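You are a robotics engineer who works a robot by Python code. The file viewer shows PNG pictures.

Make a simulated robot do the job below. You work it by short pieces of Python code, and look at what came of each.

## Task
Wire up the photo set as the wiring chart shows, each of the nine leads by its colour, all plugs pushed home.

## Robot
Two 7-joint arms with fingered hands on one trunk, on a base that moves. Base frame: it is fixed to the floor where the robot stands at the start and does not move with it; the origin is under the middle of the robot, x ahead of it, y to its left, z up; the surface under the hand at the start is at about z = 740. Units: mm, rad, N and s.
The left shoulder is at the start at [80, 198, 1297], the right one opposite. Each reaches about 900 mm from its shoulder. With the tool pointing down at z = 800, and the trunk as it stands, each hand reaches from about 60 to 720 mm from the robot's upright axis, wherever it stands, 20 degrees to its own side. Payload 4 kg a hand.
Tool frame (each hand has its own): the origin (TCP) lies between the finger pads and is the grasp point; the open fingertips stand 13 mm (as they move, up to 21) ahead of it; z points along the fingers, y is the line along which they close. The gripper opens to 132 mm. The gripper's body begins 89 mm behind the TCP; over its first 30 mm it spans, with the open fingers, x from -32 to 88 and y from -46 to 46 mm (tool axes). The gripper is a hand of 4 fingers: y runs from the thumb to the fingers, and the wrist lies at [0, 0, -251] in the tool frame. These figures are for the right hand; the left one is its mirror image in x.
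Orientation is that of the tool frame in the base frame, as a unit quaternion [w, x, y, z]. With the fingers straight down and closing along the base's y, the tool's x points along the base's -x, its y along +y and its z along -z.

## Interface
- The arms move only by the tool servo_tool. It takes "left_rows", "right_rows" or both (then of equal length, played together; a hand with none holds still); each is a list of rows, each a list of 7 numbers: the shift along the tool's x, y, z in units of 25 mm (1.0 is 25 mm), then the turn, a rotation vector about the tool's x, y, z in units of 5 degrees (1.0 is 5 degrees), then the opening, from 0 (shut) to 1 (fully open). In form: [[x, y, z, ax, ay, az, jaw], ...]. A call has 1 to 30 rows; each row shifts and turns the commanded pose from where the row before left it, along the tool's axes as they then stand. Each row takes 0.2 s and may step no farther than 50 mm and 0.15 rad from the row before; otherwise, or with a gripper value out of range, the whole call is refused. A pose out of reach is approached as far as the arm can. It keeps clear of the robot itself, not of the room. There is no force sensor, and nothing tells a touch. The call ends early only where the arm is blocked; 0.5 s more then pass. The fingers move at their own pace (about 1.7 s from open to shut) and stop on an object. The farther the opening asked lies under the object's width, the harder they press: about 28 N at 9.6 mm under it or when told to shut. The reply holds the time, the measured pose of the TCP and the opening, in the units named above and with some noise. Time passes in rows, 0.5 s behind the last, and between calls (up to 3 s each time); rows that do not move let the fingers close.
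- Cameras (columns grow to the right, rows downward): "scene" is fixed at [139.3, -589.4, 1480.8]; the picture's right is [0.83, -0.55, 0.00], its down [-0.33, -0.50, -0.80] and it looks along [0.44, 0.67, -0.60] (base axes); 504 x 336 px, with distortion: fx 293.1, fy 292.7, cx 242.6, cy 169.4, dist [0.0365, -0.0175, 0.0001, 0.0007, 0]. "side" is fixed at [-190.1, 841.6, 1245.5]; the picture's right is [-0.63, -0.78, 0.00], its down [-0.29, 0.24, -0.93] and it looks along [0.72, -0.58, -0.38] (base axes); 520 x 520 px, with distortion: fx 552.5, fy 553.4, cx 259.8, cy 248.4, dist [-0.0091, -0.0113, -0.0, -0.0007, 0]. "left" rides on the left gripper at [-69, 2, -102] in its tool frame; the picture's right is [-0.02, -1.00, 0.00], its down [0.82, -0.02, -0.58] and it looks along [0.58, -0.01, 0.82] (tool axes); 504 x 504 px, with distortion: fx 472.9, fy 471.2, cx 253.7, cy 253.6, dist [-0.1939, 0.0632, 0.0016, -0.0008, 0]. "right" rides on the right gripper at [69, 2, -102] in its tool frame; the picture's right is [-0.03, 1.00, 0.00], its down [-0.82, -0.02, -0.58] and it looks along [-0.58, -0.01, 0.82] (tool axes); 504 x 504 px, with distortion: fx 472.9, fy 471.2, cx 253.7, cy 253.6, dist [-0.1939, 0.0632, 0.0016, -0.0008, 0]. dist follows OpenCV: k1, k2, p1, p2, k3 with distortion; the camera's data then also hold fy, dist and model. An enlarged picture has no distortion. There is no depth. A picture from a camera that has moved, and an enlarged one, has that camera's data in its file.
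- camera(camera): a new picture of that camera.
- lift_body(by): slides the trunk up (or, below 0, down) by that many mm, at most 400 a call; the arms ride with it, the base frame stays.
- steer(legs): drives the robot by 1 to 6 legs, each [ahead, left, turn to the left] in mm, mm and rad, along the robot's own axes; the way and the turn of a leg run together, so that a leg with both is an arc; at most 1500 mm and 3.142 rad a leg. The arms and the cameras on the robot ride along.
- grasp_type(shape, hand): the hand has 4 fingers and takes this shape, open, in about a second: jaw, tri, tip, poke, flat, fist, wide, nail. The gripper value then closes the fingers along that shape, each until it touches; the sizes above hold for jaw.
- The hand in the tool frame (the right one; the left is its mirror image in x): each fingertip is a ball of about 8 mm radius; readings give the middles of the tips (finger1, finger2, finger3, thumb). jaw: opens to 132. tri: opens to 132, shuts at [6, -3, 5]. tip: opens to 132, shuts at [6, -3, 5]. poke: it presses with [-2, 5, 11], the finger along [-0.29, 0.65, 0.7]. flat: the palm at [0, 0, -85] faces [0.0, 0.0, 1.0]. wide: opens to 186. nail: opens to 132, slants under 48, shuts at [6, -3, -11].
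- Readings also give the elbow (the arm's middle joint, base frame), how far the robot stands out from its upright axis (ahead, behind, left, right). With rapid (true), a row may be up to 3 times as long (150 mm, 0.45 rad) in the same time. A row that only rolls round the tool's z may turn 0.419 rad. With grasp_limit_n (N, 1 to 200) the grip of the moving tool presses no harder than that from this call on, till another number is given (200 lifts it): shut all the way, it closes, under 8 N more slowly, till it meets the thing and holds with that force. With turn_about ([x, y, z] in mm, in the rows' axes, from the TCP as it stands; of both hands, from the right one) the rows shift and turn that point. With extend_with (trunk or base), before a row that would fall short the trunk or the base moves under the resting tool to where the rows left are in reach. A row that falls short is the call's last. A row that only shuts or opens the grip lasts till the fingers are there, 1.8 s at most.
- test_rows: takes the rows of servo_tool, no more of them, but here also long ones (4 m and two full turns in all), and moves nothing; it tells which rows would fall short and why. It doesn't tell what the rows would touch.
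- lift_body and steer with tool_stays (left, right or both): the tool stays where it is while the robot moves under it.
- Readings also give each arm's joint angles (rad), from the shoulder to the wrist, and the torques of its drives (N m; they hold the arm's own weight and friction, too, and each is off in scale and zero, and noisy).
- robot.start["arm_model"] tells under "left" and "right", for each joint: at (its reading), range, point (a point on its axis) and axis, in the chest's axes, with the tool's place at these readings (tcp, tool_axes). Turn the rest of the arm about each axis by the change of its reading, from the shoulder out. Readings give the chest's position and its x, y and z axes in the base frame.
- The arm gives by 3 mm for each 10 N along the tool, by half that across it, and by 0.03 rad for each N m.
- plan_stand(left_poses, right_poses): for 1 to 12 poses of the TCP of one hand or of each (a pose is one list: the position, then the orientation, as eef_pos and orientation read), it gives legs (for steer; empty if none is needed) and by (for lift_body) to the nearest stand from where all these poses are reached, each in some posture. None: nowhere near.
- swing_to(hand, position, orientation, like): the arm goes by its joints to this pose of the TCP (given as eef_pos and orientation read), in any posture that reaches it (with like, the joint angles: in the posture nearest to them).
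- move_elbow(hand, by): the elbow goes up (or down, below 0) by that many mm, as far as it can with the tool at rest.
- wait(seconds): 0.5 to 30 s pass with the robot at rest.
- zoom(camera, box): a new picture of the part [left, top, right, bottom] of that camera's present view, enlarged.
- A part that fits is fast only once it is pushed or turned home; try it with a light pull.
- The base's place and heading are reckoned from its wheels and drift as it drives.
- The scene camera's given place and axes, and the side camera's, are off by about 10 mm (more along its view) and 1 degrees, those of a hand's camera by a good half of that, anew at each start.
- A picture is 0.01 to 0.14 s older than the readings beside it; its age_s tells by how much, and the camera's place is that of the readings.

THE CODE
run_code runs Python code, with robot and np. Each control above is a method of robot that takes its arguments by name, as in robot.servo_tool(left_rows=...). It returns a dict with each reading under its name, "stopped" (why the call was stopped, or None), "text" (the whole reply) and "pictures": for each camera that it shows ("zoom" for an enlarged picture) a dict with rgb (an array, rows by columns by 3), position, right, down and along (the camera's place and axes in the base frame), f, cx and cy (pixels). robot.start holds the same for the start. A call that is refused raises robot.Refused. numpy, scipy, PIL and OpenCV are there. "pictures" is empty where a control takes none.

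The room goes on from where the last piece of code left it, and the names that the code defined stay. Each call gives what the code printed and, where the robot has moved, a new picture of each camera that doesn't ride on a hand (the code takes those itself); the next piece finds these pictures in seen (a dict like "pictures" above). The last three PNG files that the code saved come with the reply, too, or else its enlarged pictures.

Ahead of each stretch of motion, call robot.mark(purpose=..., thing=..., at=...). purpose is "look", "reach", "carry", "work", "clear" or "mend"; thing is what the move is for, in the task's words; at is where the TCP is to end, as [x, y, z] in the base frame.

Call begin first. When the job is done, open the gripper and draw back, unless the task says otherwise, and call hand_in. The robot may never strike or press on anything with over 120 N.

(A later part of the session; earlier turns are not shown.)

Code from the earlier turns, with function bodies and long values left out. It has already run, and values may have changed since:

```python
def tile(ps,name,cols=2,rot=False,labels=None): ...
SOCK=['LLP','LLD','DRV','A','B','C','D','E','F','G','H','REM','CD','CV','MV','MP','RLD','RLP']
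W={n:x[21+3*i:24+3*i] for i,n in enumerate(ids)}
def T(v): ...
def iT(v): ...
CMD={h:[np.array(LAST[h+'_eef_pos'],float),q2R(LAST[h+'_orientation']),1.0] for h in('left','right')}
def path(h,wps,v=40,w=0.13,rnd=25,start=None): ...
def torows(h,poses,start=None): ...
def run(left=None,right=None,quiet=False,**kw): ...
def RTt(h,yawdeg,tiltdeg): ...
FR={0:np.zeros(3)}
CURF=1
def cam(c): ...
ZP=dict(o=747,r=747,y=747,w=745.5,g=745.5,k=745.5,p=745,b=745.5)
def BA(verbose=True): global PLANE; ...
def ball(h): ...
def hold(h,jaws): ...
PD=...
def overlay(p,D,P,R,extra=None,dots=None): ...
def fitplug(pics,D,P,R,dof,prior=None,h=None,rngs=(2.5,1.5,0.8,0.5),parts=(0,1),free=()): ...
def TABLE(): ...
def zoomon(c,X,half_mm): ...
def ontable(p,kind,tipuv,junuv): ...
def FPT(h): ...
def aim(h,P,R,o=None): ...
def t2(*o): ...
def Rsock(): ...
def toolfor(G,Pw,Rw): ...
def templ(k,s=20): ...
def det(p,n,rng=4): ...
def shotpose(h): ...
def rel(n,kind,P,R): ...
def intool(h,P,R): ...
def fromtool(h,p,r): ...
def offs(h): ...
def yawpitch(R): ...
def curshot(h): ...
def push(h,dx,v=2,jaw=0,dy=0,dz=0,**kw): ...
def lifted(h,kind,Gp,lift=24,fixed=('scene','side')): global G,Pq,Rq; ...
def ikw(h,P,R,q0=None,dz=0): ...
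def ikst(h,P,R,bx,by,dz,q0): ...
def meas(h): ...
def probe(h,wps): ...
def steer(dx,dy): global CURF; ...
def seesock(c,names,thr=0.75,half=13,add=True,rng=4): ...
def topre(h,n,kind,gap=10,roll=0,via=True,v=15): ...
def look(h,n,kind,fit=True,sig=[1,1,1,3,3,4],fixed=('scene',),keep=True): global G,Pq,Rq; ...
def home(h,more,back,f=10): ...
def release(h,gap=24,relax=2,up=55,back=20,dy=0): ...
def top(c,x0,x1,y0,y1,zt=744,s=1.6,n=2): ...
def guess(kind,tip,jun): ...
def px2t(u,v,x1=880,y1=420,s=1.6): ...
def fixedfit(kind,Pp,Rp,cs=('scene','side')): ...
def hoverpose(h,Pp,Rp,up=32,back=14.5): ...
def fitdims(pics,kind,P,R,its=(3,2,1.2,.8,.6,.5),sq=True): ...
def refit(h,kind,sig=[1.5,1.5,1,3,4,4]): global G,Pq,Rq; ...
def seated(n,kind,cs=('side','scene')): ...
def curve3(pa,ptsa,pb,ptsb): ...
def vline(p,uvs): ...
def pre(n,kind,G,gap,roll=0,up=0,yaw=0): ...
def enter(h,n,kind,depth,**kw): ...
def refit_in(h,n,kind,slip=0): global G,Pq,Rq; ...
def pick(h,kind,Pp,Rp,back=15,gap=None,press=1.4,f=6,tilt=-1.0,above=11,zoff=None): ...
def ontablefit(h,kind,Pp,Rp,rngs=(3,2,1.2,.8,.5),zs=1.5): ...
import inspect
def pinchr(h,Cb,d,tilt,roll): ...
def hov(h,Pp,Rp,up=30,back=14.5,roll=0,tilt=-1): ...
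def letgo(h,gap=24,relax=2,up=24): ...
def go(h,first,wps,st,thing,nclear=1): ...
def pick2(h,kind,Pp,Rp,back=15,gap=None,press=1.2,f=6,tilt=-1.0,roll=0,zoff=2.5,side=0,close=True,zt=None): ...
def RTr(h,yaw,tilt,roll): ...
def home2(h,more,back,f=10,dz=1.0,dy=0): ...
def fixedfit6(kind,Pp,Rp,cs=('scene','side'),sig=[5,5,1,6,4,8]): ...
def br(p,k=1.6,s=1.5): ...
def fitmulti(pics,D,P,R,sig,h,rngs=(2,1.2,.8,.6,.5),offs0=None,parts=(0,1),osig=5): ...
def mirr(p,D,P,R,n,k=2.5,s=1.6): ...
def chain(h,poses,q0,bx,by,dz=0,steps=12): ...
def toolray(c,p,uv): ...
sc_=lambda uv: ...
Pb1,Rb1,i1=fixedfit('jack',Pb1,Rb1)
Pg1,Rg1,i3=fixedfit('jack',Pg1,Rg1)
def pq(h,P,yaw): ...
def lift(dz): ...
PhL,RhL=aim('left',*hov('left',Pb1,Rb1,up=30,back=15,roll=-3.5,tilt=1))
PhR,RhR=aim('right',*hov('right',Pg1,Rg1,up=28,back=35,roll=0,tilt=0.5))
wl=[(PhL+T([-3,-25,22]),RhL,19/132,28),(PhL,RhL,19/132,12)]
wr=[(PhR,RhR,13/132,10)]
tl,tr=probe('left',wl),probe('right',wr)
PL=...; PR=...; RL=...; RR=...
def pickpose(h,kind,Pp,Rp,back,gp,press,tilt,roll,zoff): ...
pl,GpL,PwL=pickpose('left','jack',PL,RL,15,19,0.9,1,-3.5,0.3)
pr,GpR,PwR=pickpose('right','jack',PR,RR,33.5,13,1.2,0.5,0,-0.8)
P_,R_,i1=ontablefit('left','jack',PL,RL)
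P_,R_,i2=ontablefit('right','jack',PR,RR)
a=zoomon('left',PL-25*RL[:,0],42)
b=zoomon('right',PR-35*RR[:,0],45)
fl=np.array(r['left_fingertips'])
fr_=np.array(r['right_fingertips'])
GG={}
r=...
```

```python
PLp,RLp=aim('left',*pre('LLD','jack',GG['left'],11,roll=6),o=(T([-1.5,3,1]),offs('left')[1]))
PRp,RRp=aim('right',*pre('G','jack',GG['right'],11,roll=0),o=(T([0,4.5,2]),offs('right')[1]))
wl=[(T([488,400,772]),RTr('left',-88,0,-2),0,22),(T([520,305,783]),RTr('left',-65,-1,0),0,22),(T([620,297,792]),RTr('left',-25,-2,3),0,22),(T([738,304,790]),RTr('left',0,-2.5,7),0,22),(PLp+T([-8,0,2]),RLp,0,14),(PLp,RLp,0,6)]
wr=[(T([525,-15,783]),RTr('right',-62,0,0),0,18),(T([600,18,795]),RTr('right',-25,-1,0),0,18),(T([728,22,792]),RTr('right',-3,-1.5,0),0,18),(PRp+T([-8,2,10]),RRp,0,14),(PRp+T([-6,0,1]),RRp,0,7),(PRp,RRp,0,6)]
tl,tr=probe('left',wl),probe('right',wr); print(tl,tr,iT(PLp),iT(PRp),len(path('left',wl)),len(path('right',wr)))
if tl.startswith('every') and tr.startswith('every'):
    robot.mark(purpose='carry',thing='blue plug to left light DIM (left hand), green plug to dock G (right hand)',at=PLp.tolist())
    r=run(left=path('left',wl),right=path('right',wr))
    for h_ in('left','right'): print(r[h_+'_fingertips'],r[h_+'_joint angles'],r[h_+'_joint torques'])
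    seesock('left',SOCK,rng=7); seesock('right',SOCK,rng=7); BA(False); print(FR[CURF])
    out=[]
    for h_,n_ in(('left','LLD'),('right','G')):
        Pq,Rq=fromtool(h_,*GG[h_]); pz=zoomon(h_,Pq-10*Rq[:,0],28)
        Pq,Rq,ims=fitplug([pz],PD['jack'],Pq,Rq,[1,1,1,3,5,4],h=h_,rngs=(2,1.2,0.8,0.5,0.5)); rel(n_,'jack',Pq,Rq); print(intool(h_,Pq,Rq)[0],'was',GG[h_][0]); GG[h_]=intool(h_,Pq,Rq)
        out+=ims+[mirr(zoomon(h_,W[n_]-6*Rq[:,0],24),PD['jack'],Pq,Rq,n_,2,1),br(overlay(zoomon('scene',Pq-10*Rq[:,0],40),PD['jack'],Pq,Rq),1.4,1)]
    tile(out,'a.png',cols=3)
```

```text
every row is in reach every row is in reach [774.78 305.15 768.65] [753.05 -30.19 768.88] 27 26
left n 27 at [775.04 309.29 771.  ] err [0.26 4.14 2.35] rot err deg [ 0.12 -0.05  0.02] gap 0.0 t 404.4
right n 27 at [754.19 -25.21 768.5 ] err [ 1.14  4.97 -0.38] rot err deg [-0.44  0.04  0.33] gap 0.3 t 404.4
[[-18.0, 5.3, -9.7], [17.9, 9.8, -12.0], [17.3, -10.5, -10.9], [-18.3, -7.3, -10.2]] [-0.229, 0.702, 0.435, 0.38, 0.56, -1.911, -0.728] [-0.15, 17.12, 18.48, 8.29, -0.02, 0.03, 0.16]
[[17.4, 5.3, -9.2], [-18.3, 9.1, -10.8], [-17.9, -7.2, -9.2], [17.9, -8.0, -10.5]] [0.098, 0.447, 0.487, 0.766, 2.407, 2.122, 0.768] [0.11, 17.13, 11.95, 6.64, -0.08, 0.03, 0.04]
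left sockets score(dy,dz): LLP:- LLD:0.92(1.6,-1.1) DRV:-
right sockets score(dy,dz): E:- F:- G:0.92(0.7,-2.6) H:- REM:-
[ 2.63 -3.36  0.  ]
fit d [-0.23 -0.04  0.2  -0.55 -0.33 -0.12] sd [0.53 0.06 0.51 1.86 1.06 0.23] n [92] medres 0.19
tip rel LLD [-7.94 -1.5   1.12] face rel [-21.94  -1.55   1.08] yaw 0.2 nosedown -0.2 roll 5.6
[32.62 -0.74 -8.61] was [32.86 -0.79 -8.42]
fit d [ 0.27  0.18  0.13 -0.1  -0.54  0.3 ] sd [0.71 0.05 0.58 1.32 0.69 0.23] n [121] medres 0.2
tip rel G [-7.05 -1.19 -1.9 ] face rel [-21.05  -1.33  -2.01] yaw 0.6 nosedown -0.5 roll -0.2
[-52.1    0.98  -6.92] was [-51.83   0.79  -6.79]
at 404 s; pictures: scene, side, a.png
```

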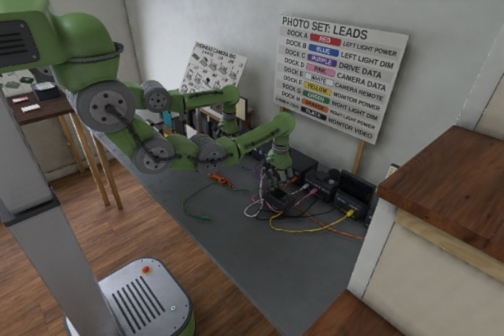

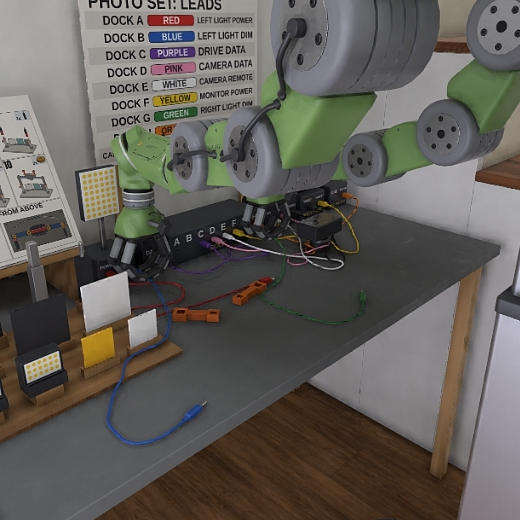

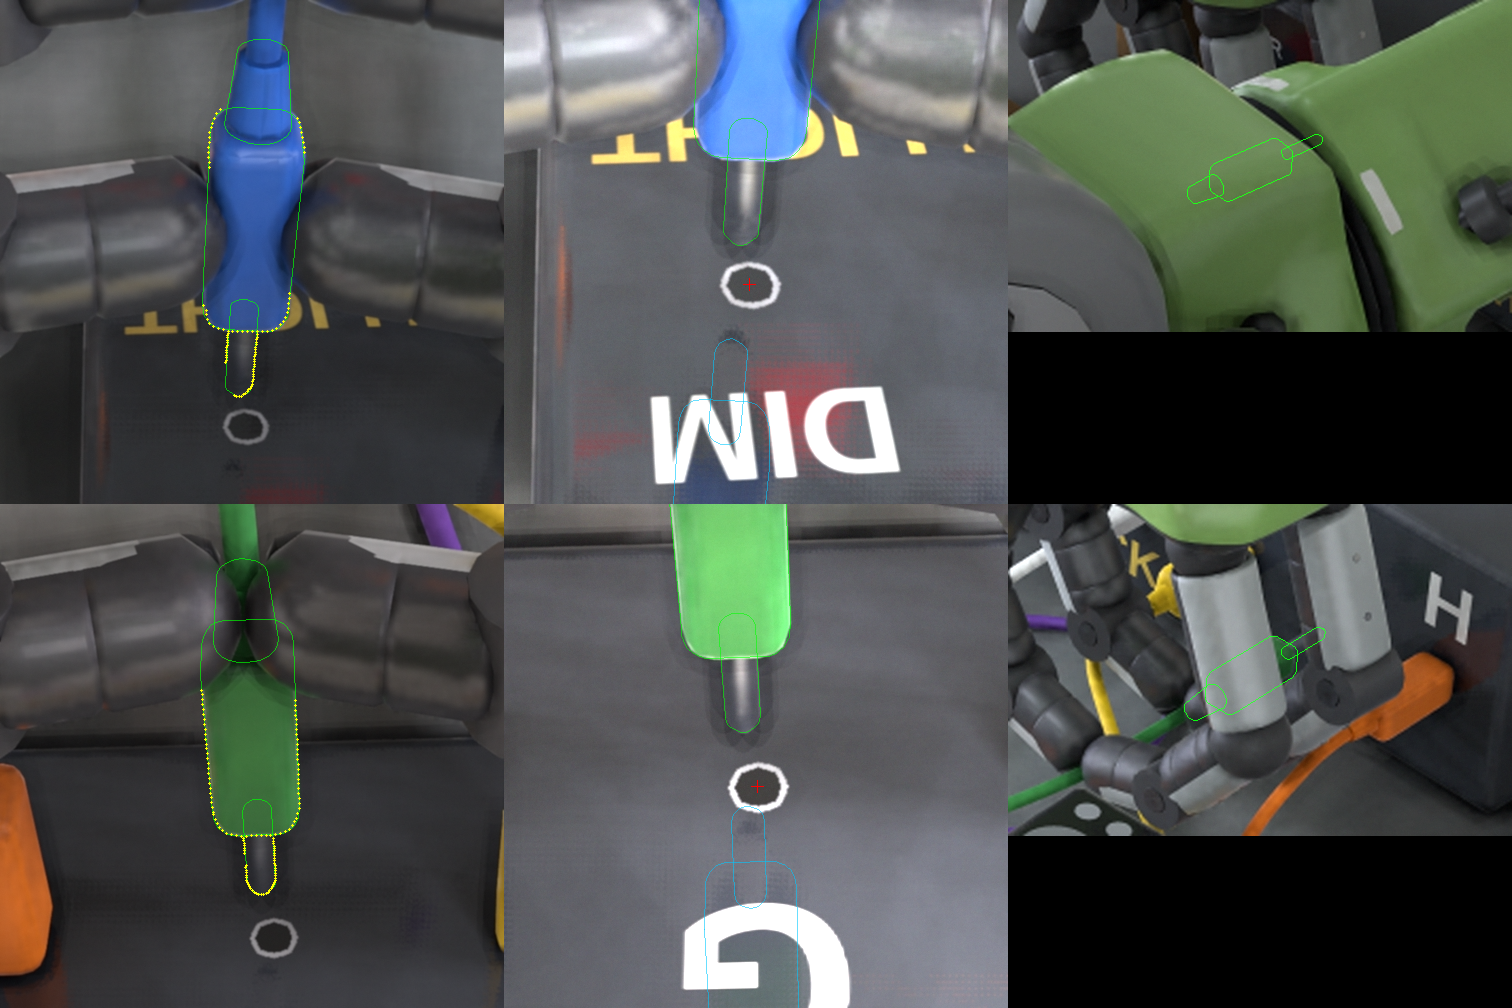

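```python
tile([br(zoomon('side',T([560,170,745]),150),1.4,1.6),br(zoomon('scene',T([540,170,745]),130),1.6,1.6)],'a.png')
top('scene',360,760,-100,420,s=2).save('b.png'); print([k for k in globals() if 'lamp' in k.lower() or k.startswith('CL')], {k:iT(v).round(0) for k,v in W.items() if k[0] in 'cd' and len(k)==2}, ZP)
```

```text
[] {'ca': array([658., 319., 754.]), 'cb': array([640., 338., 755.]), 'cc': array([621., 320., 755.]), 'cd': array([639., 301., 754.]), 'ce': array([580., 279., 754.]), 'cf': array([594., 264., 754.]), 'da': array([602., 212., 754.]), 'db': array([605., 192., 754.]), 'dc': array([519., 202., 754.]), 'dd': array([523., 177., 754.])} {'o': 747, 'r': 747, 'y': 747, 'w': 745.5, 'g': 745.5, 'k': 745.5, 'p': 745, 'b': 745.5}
at 404 s; pictures: a.png, b.png
```

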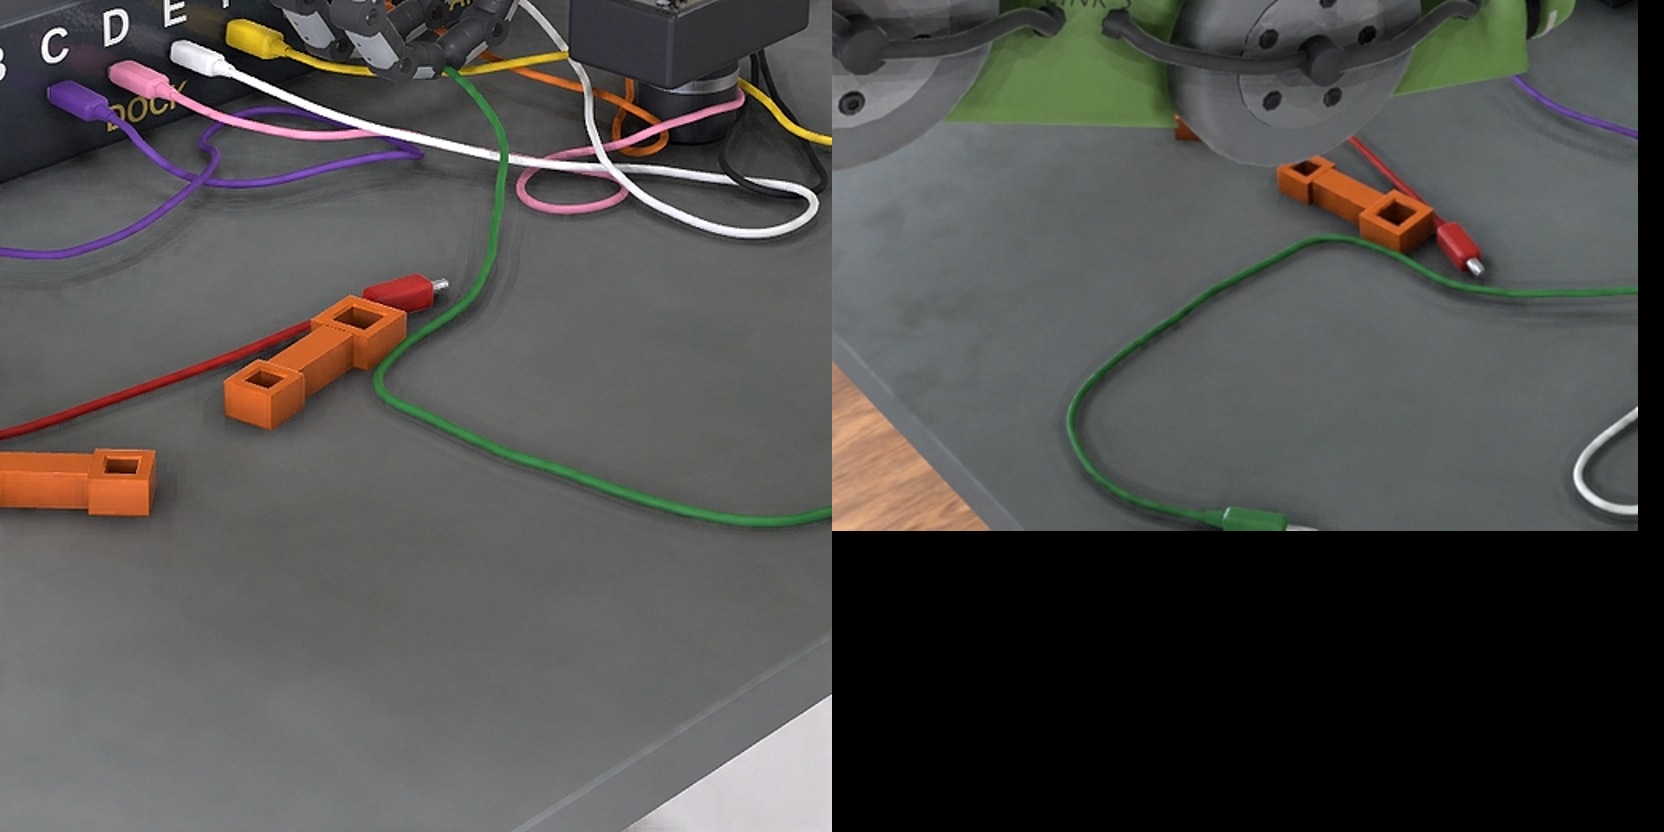

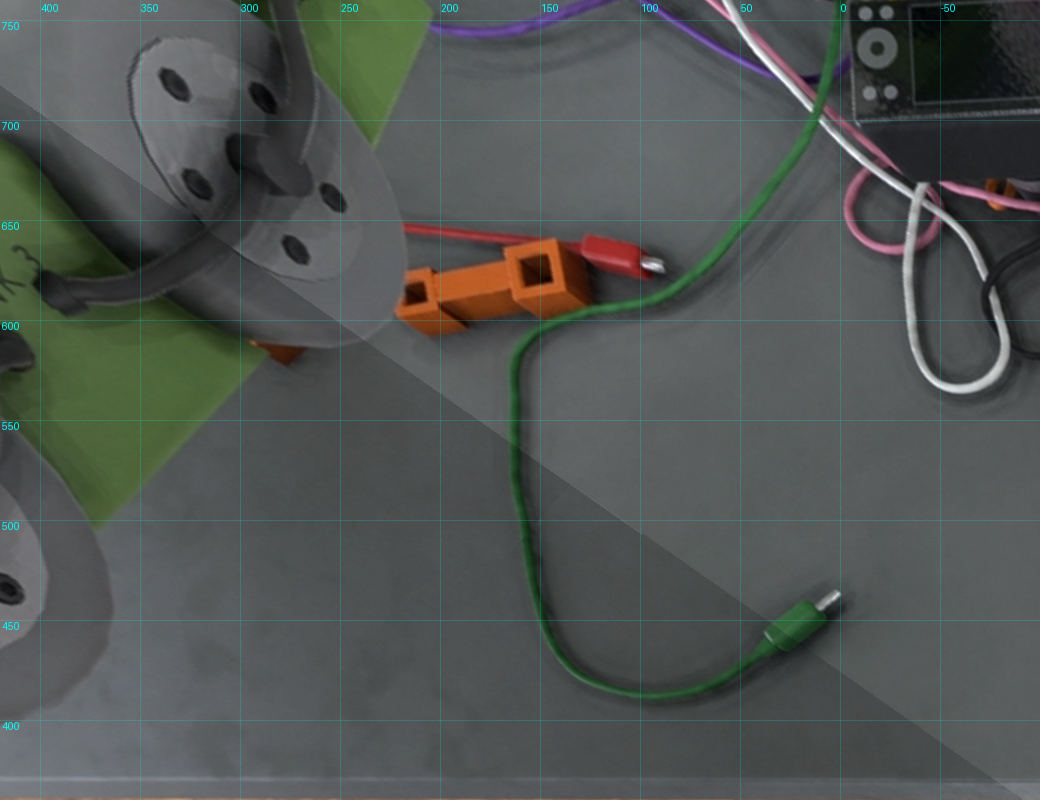

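```python
def both(dl=None,dr=None,v=3,jaw=0,**kw):
    d={}
    for h_,dd in(('left',dl),('right',dr)):
        if dd is None: continue
        P,R,_=CMD[h_]; wps=[]
        for step in dd: P=P+Rsock()@np.array(step,float); wps.append((P,R,jaw,v))
        d[h_]=path(h_,wps)
    r=run(**d,**kw)
    for h_ in d: print(h_,r[h_+'_fingertips'],'tq',r[h_+'_joint torques'])
    return r
robot.mark(purpose='work',thing='blue plug into left light DIM (left hand), green plug into dock G (right hand)',at=pre('LLD','jack',GG['left'],-14,roll=6)[0].tolist())
both([(1.5,1.4,0.1),(3.3,0,0)],[(2,1.2,1.5),(3.5,0,0)])
out=[]
for h_,n_ in(('left','LLD'),('right','G')):
    Pq,Rq=fromtool(h_,*GG[h_]); rel(n_,'jack',Pq,Rq); out.append(br(zoomon(h_,W[n_],13),2.3,1.4))
tile(out,'a.png'); tile([br(zoomon('side',T([840,320,890]),70),1.3,1.2),br(zoomon('scene',T([840,320,890]),70),1.5,1.2)],'b.png')
```

```text
left n 4 at [779.75 309.08 768.9 ] err [0.16 2.55 0.15] rot err deg [ 0.23 -0.05  0.02] gap 0.0 t 405.3
right n 4 at [759.35 -23.06 771.5 ] err [0.8  5.95 1.12] rot err deg [-0.44  0.04  0.33] gap 0.3 t 405.3
left [[-18.0, 5.3, -9.7], [17.9, 9.8, -12.0], [17.3, -10.5, -10.9], [-18.3, -7.3, -10.2]] tq [-0.14, 16.46, 19.24, 8.71, -0.07, 0.0, 0.15]
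right [[17.4, 5.3, -9.2], [-18.3, 9.1, -10.8], [-17.9, -7.2, -9.2], [17.9, -8.0, -10.5]] tq [0.1, 16.86, 12.42, 6.39, -0.01, 0.02, 0.0]
tip rel LLD [-3.02 -1.4  -0.65] face rel [-17.02  -1.45  -0.7 ] yaw 0.2 nosedown -0.2 roll 5.7
tip rel G [-2.16  0.76  0.74] face rel [-16.16   0.61   0.63] yaw 0.6 nosedown -0.5 roll -0.2
at 405 s; pictures: scene, side, a.png, b.png
```

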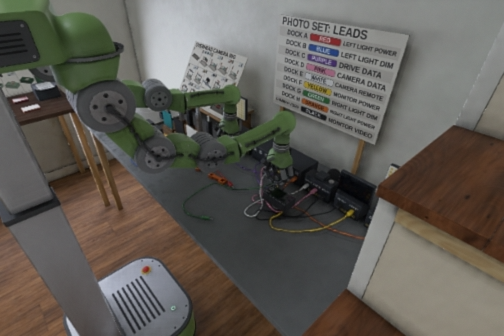

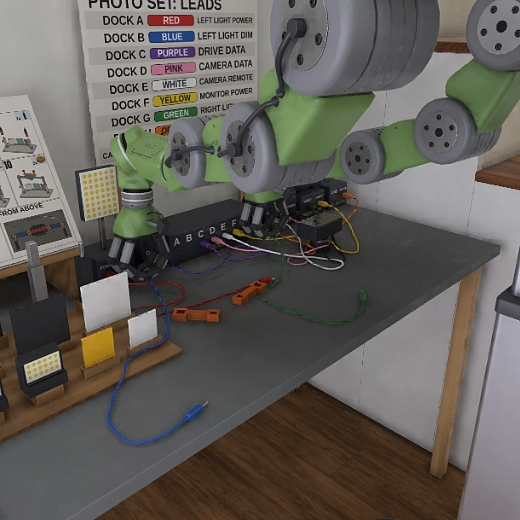

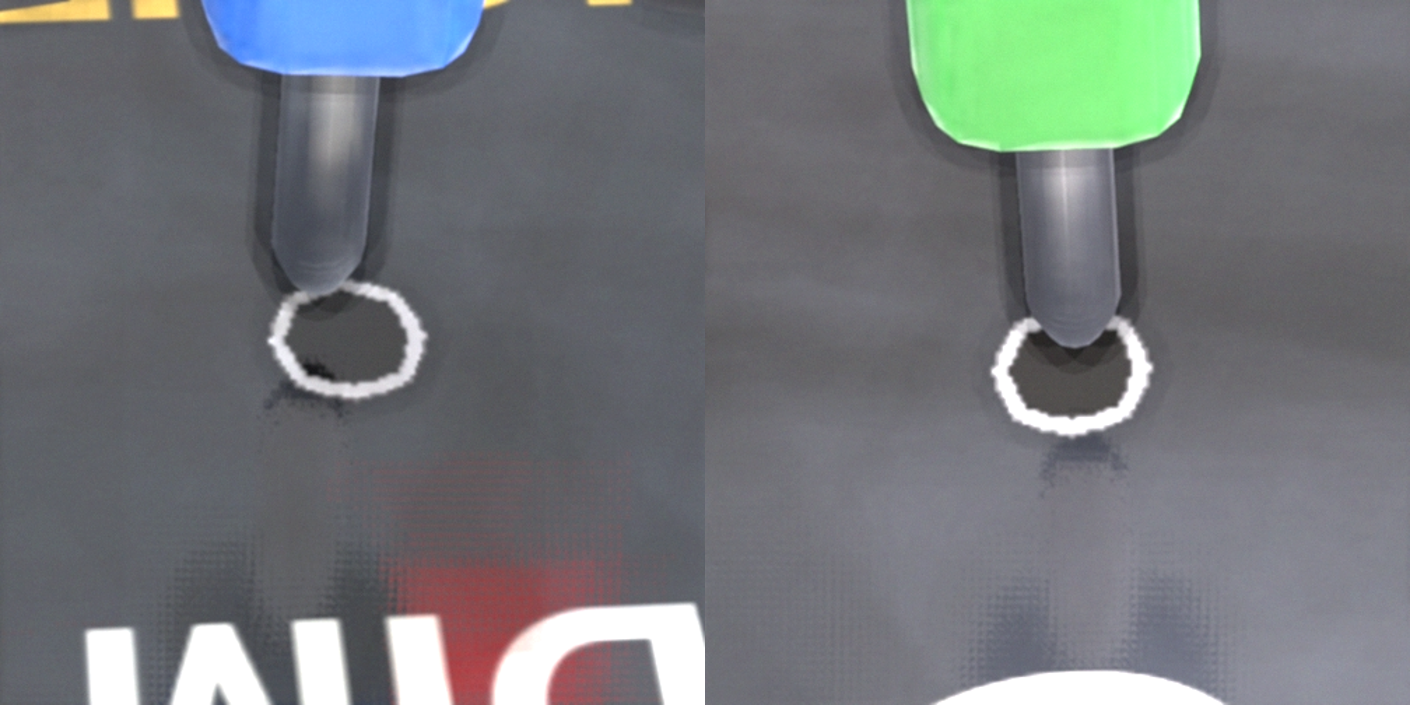

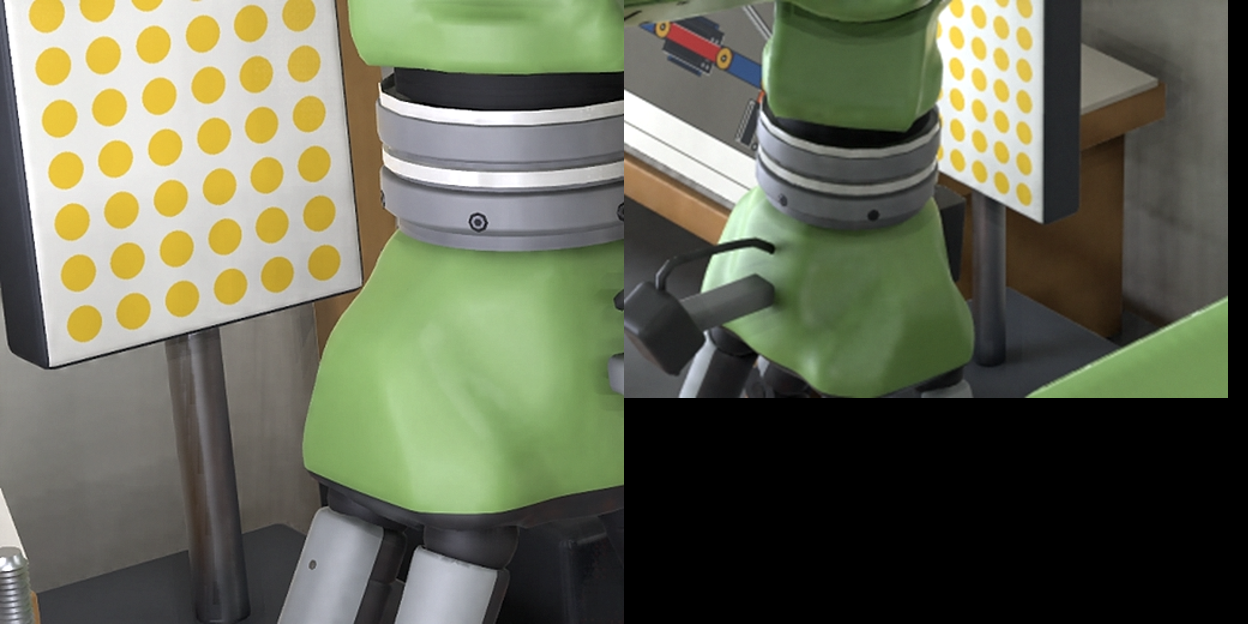

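```python
both([(0.3,1.3,0.8),(1.5,0,0),(8,0,0)],[(0.8,-0.2,-0.6),(2,0,0),(7.5,0,0)],v=2.2)
out=[]
for h_,n_ in(('left','LLD'),('right','G')):
    Pq,Rq=fromtool(h_,*GG[h_]); rel(n_,'jack',Pq,Rq); out+=[br(zoomon(h_,Pq-12*Rq[:,0],36),1.4,1),br(zoomon(h_,W[n_],13),2,1)]
tile(out+[br(zoomon('side',W['G']-35*Rsock()[:,0],45),1.5,1),br(zoomon('scene',W['G']-35*Rsock()[:,0],45),1.6,1)],'a.png',cols=3)
```

```text
left n 7 at [787.53 311.25 772.5 ] err [-1.86  3.46  2.95] rot err deg [ 0.34 -0.05 -0.21] gap 0.0 t 407.1
right n 7 at [768.28 -23.32 771.4 ] err [-0.58  5.92  1.62] rot err deg [-0.32  0.03  0.33] gap 0.3 t 407.1
left [[-18.0, 5.3, -9.7], [17.8, 10.9, -10.4], [17.3, -10.5, -10.9], [-18.3, -7.3, -10.2]] tq [0.82, 18.04, 20.11, 9.88, -0.65, 0.6, 0.15]
right [[17.4, 5.3, -9.2], [-18.3, 9.1, -10.8], [-17.9, -7.2, -9.2], [17.9, -8.0, -10.5]] tq [-0.11, 19.36, 13.46, 7.32, 0.05, -0.45, 0.0]
tip rel LLD [4.75 0.61 2.94] face rel [-9.25  0.62  2.9 ] yaw -0.0 nosedown -0.2 roll 5.8
tip rel G [6.76 0.52 0.65] face rel [-7.24  0.38  0.53] yaw 0.6 nosedown -0.5 roll -0.1
at 408 s; pictures: scene, side, a.png
```

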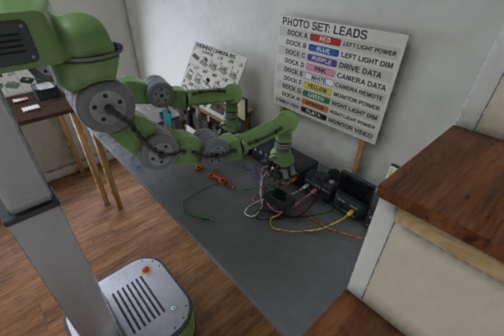

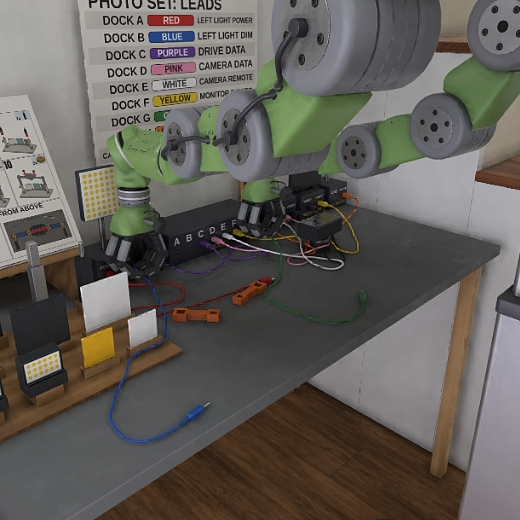

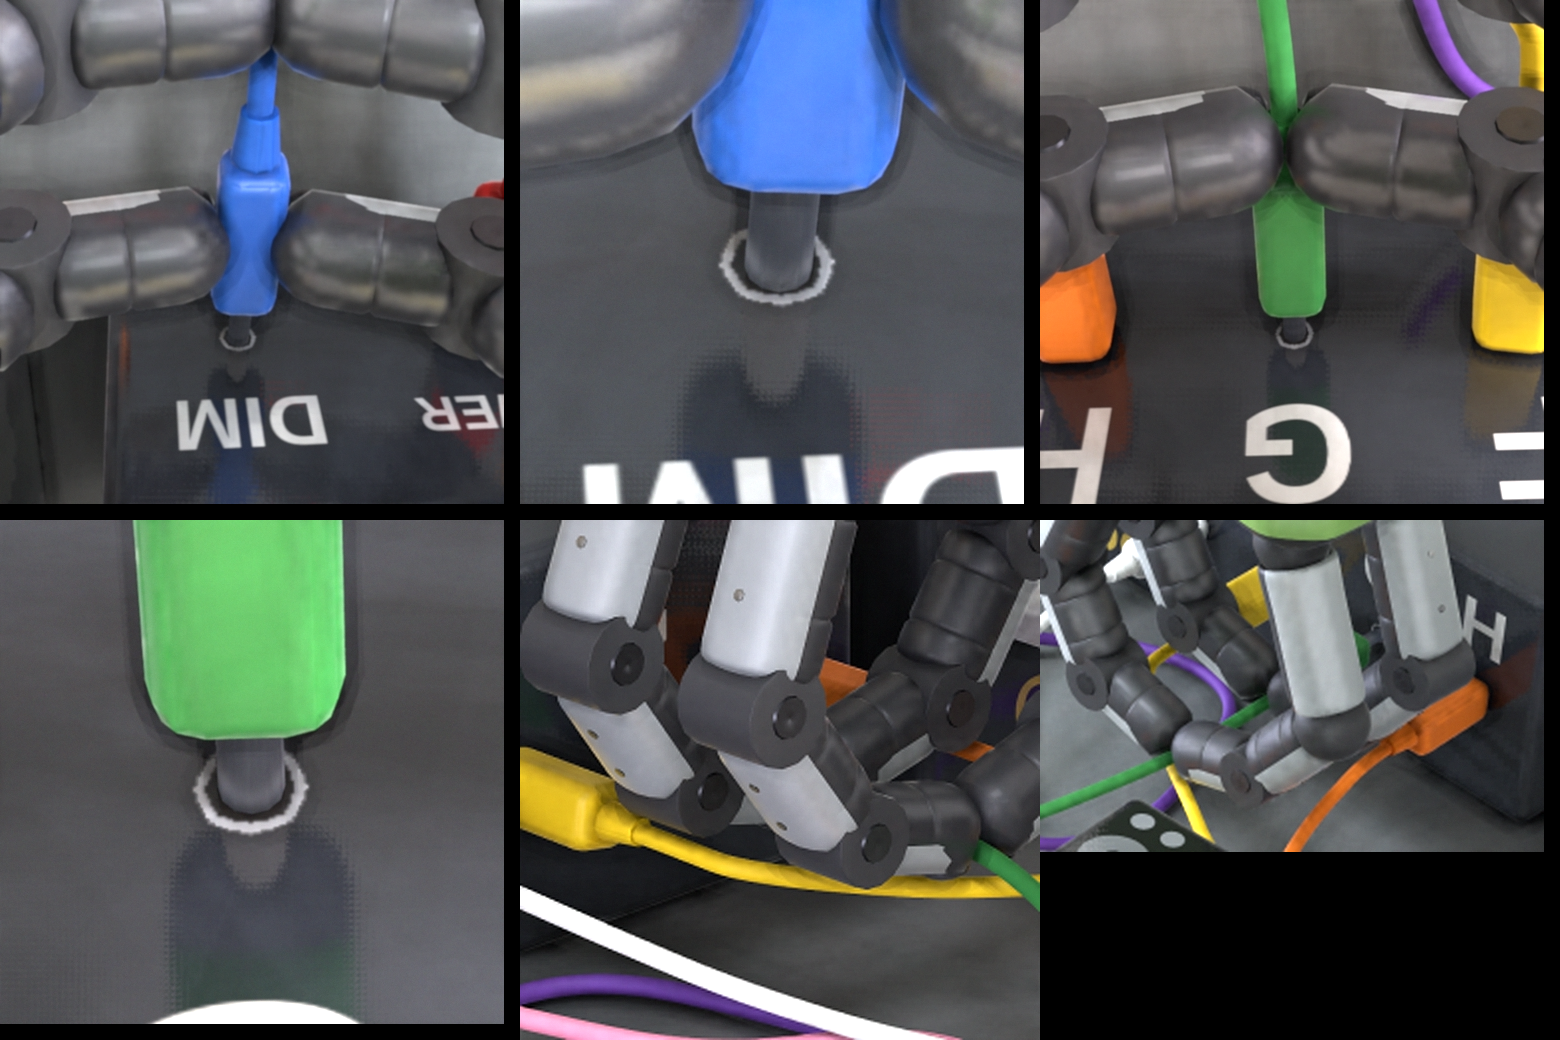

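```python
both([(13,0,-0.5)],[(4.5,0,0.6)],v=2.5,grasp_limit_n=8)
Pq,Rq=fromtool('left',*GG['left']); a=zoomon('left',Pq+1*Rq[:,0],16)
both([(-8,0,0)],None,v=3)
Pq,Rq=fromtool('left',*GG['left']); b=zoomon('left',Pq+1*Rq[:,0],16)
Pq,Rq=fromtool('right',*GG['right']); rel('G','jack',Pq,Rq)
tile([br(a,1.4,1),br(b,1.4,1),br(zoomon('right',W['G'],13),2,1),br(zoomon('right',Pq-15*Rq[:,0],45),1.5,1),br(zoomon('side',W['F']-30*Rsock()[:,0],25),1.5,1),br(zoomon('scene',W['H']-28*Rsock()[:,0],25),1.8,1)],'a.png',cols=3)
```

```text
left n 7 at [799.2  310.39 770.5 ] err [-3.19  2.65  1.45] rot err deg [ 0.69  0.04 -0.1 ] gap 0.0 t 412.9
right n 7 at [770.64 -22.88 772.1 ] err [-2.72  6.39  1.72] rot err deg [-0.32  0.03  0.33] gap 0.3 t 412.9
left [[-18.0, 5.3, -9.7], [17.8, 10.9, -10.4], [17.8, -10.4, -11.2], [-18.3, -7.3, -10.2]] tq [2.55, 22.17, 23.42, 13.07, -1.57, 2.31, 0.08]
right [[17.4, 5.3, -9.2], [-18.3, 9.1, -10.8], [-17.9, -7.2, -9.2], [17.9, -8.0, -10.5]] tq [-0.24, 20.97, 14.07, 7.53, 0.13, -0.75, 0.05]
left n 5 at [796.62 311.58 770.7 ] err [2.22 3.8  1.65] rot err deg [ 0.23 -0.16 -0.1 ] gap 0.0 t 414.1
left [[-18.0, 5.3, -9.7], [17.8, 10.9, -10.4], [18.0, -11.0, -11.5], [-18.3, -7.3, -10.2]] tq [0.17, 16.39, 16.85, 6.33, 0.16, -1.18, 0.21]
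tip rel G [10.13  0.74  0.03] face rel [-3.87  0.62 -0.06] yaw 0.5 nosedown -0.4 roll 0.0
at 414 s; pictures: scene, side, a.png
```

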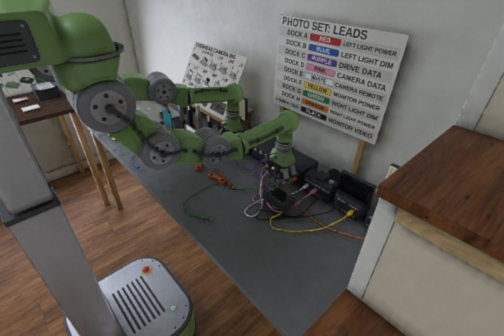

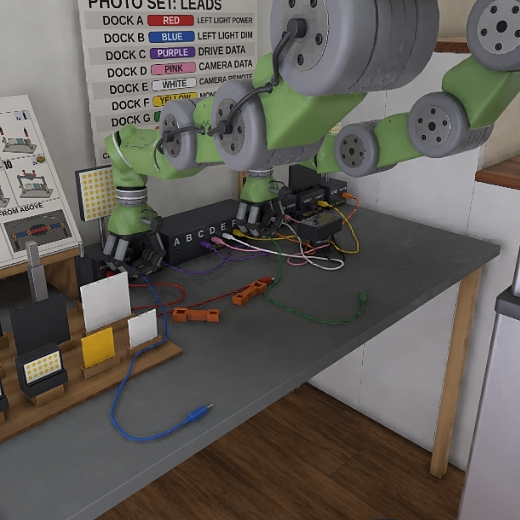

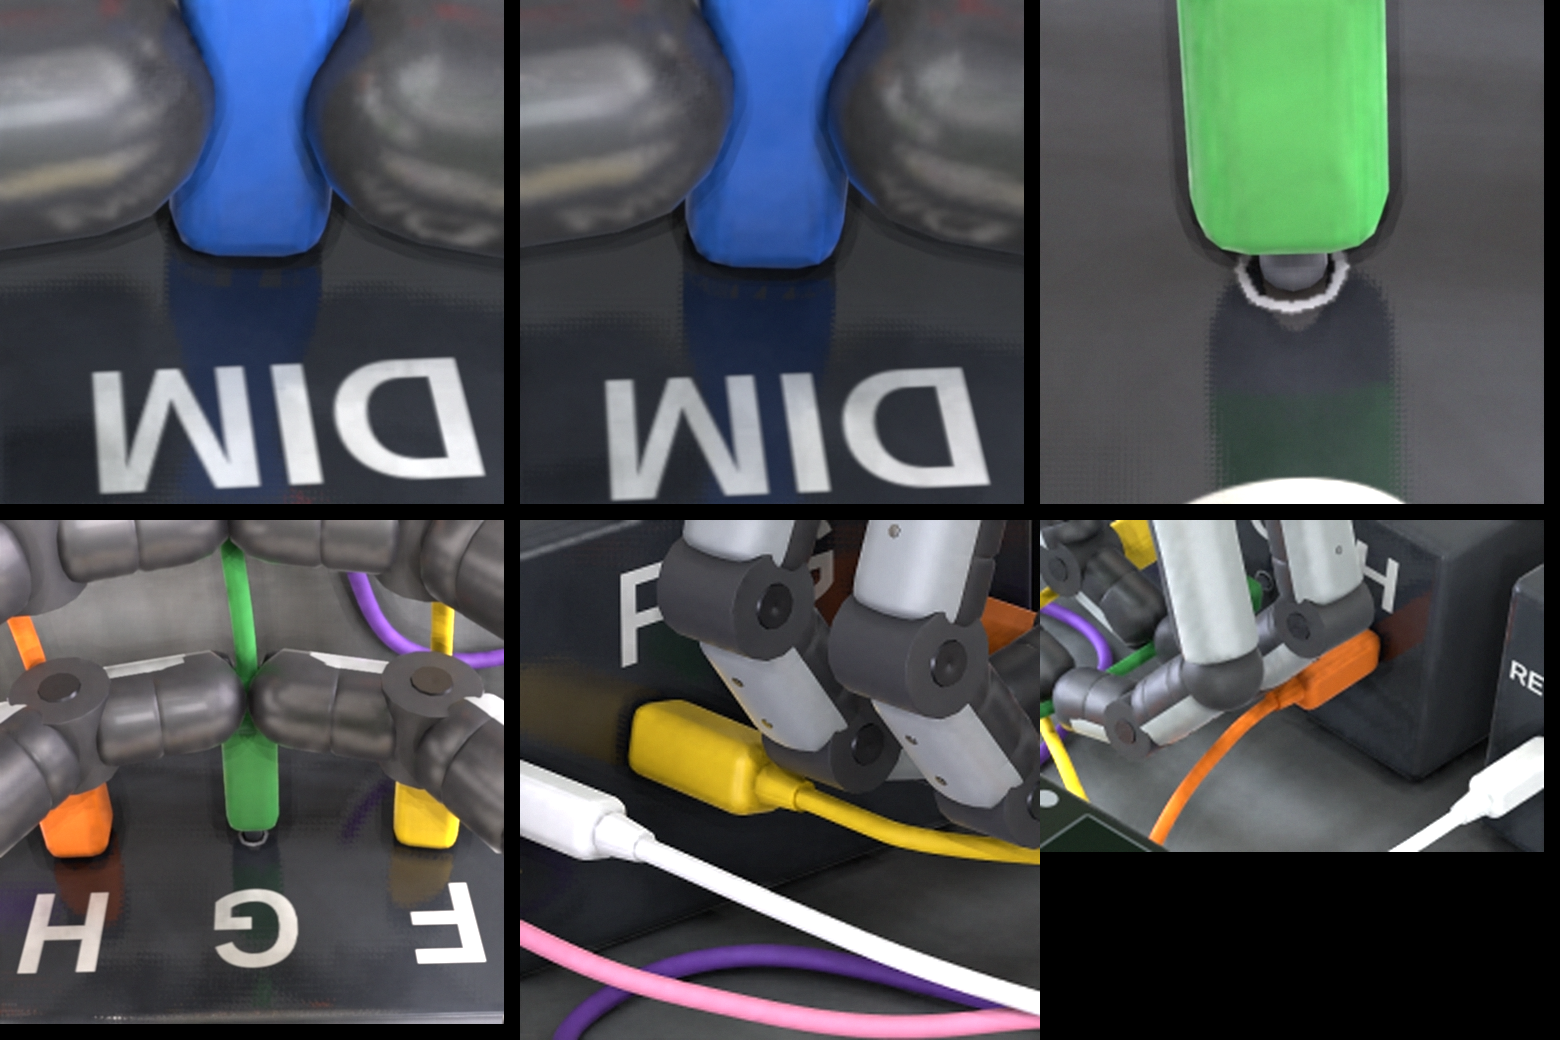

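```python
pa=zoomon('side',T([520,470,750]),150); pb=zoomon('side',T([440,470,745]),45); pc=zoomon('scene',T([450,25,745]),45)
tile([br(pa,1.4,1.5),br(pb,1.4,1),br(pc,1.5,1)],'a.png',cols=2)
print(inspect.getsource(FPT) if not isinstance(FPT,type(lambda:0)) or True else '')
```

```text
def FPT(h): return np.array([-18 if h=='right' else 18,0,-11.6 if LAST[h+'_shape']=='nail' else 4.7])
at 414 s; pictures: a.png
```

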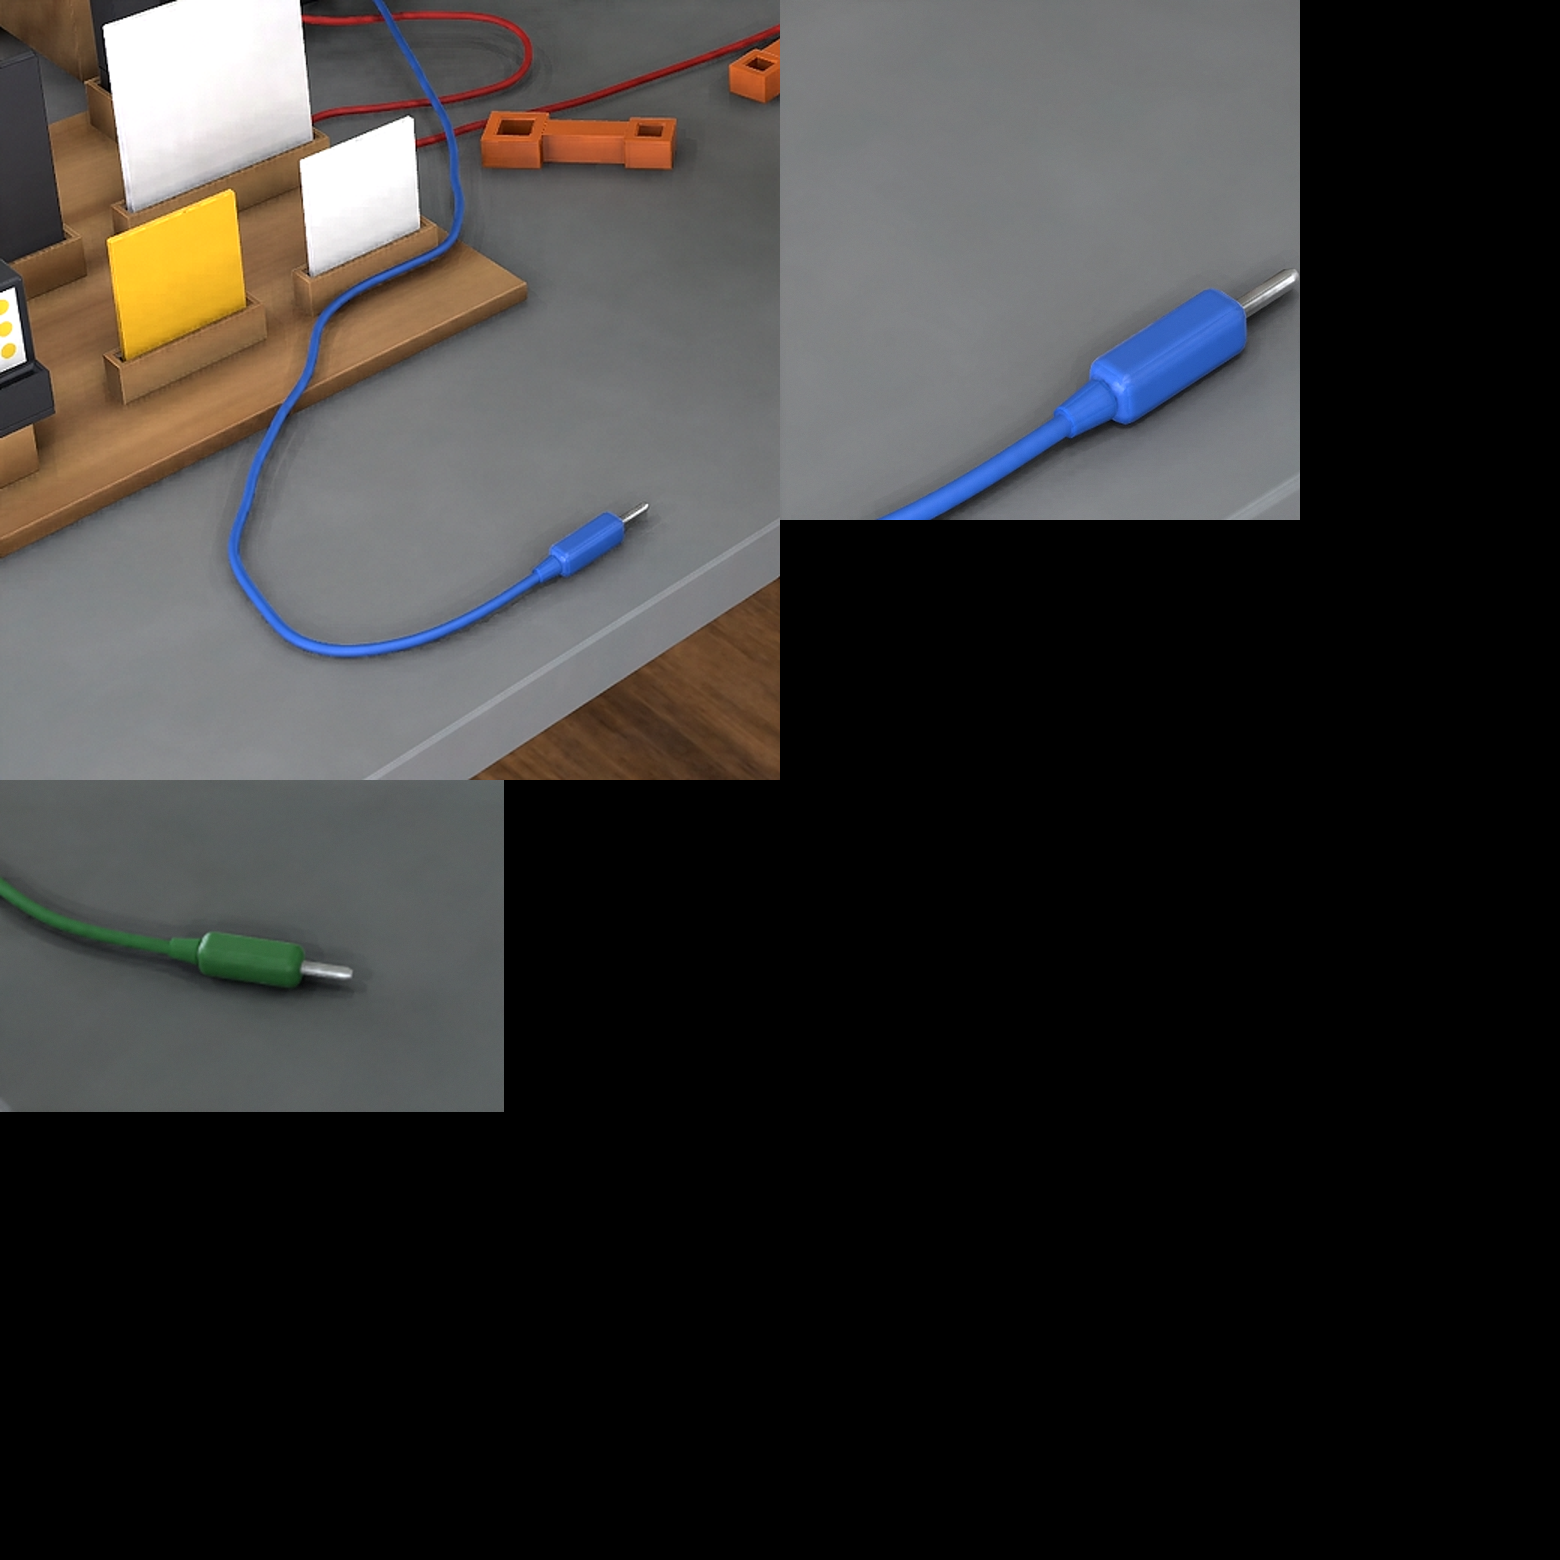

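```python
Pb2,Rb2=ontable(pb,'jack',(518,272),(282,421)); Pb2,Rb2,i1=fixedfit('jack',Pb2,Rb2)
Pg2,Rg2=ontable(pc,'jack',(352,193),(172,168)); Pg2,Rg2,i2=fixedfit('jack',Pg2,Rg2)
tile([br(i,1.3,.75) for i in i1+i2],'a.png',cols=4)
gl=19/132
PhL,RhL=hov('left',Pb2,Rb2,up=0,back=15,roll=0,tilt=1); PhR,RhR=hov('right',Pg2,Rg2,up=0,back=15,roll=0,tilt=1); print(iT(PhL),iT(PhR))
wl=[(T([765,300,835]),RTt('left',0,0),gl),(T([520,330,835]),RTt('left',-60,0),gl),(PhL+[0,0,45],RhL,gl),(PhL,RhL,gl)]
print(robot.test_rows(left_rows=torows('left',[(w[0],w[1],.15) for w in wl]))['text'][:700])
wr=[(T([755,-20,830]),RTt('right',0,0),gl),(T([560,30,830]),RTt('right',-45,0),gl),(PhR+[0,0,45],RhR,gl),(PhR,RhR,gl)]
print(robot.test_rows(right_rows=torows('right',[(w[0],w[1],.15) for w in wr]))['text'][:700])
```

```text
fit d [-0.25  0.13 -0.    0.   -0.    0.37] sd [0.1  0.16 0.01 0.01 0.01 0.62] n [3, 108] medres 0.81
plug [407.29 456.45 744.83] yaw -87.8 nosedown -0.0 roll 0.0
fit d [ 1.04 -1.19  0.   -0.    0.   -1.02] sd [0.21 0.09 0.01 0.01 0.01 0.33] n [76, 82] medres 0.82
plug [455.19   9.08 744.83] yaw -52.8 nosedown 0.0 roll -0.0
[406.14 489.22 736.09] [435.44  35.26 736.09]
every row is in reach
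left fingertips at the last pose, as now bent (base frame): [[340.0, 549.0, 747.0], [341.0, 513.0, 749.0], [363.0, 516.0, 749.0], [354.0, 551.0, 747.0]]
every row is in reach
right fingertips at the last pose, as now bent (base frame): [[421.0, 103.0, 746.0], [448.0, 79.0, 746.0], [436.0, 68.0, 746.0], [411.0, 93.0, 746.0]]
at 414 s; pictures: scene, side, a.png
```

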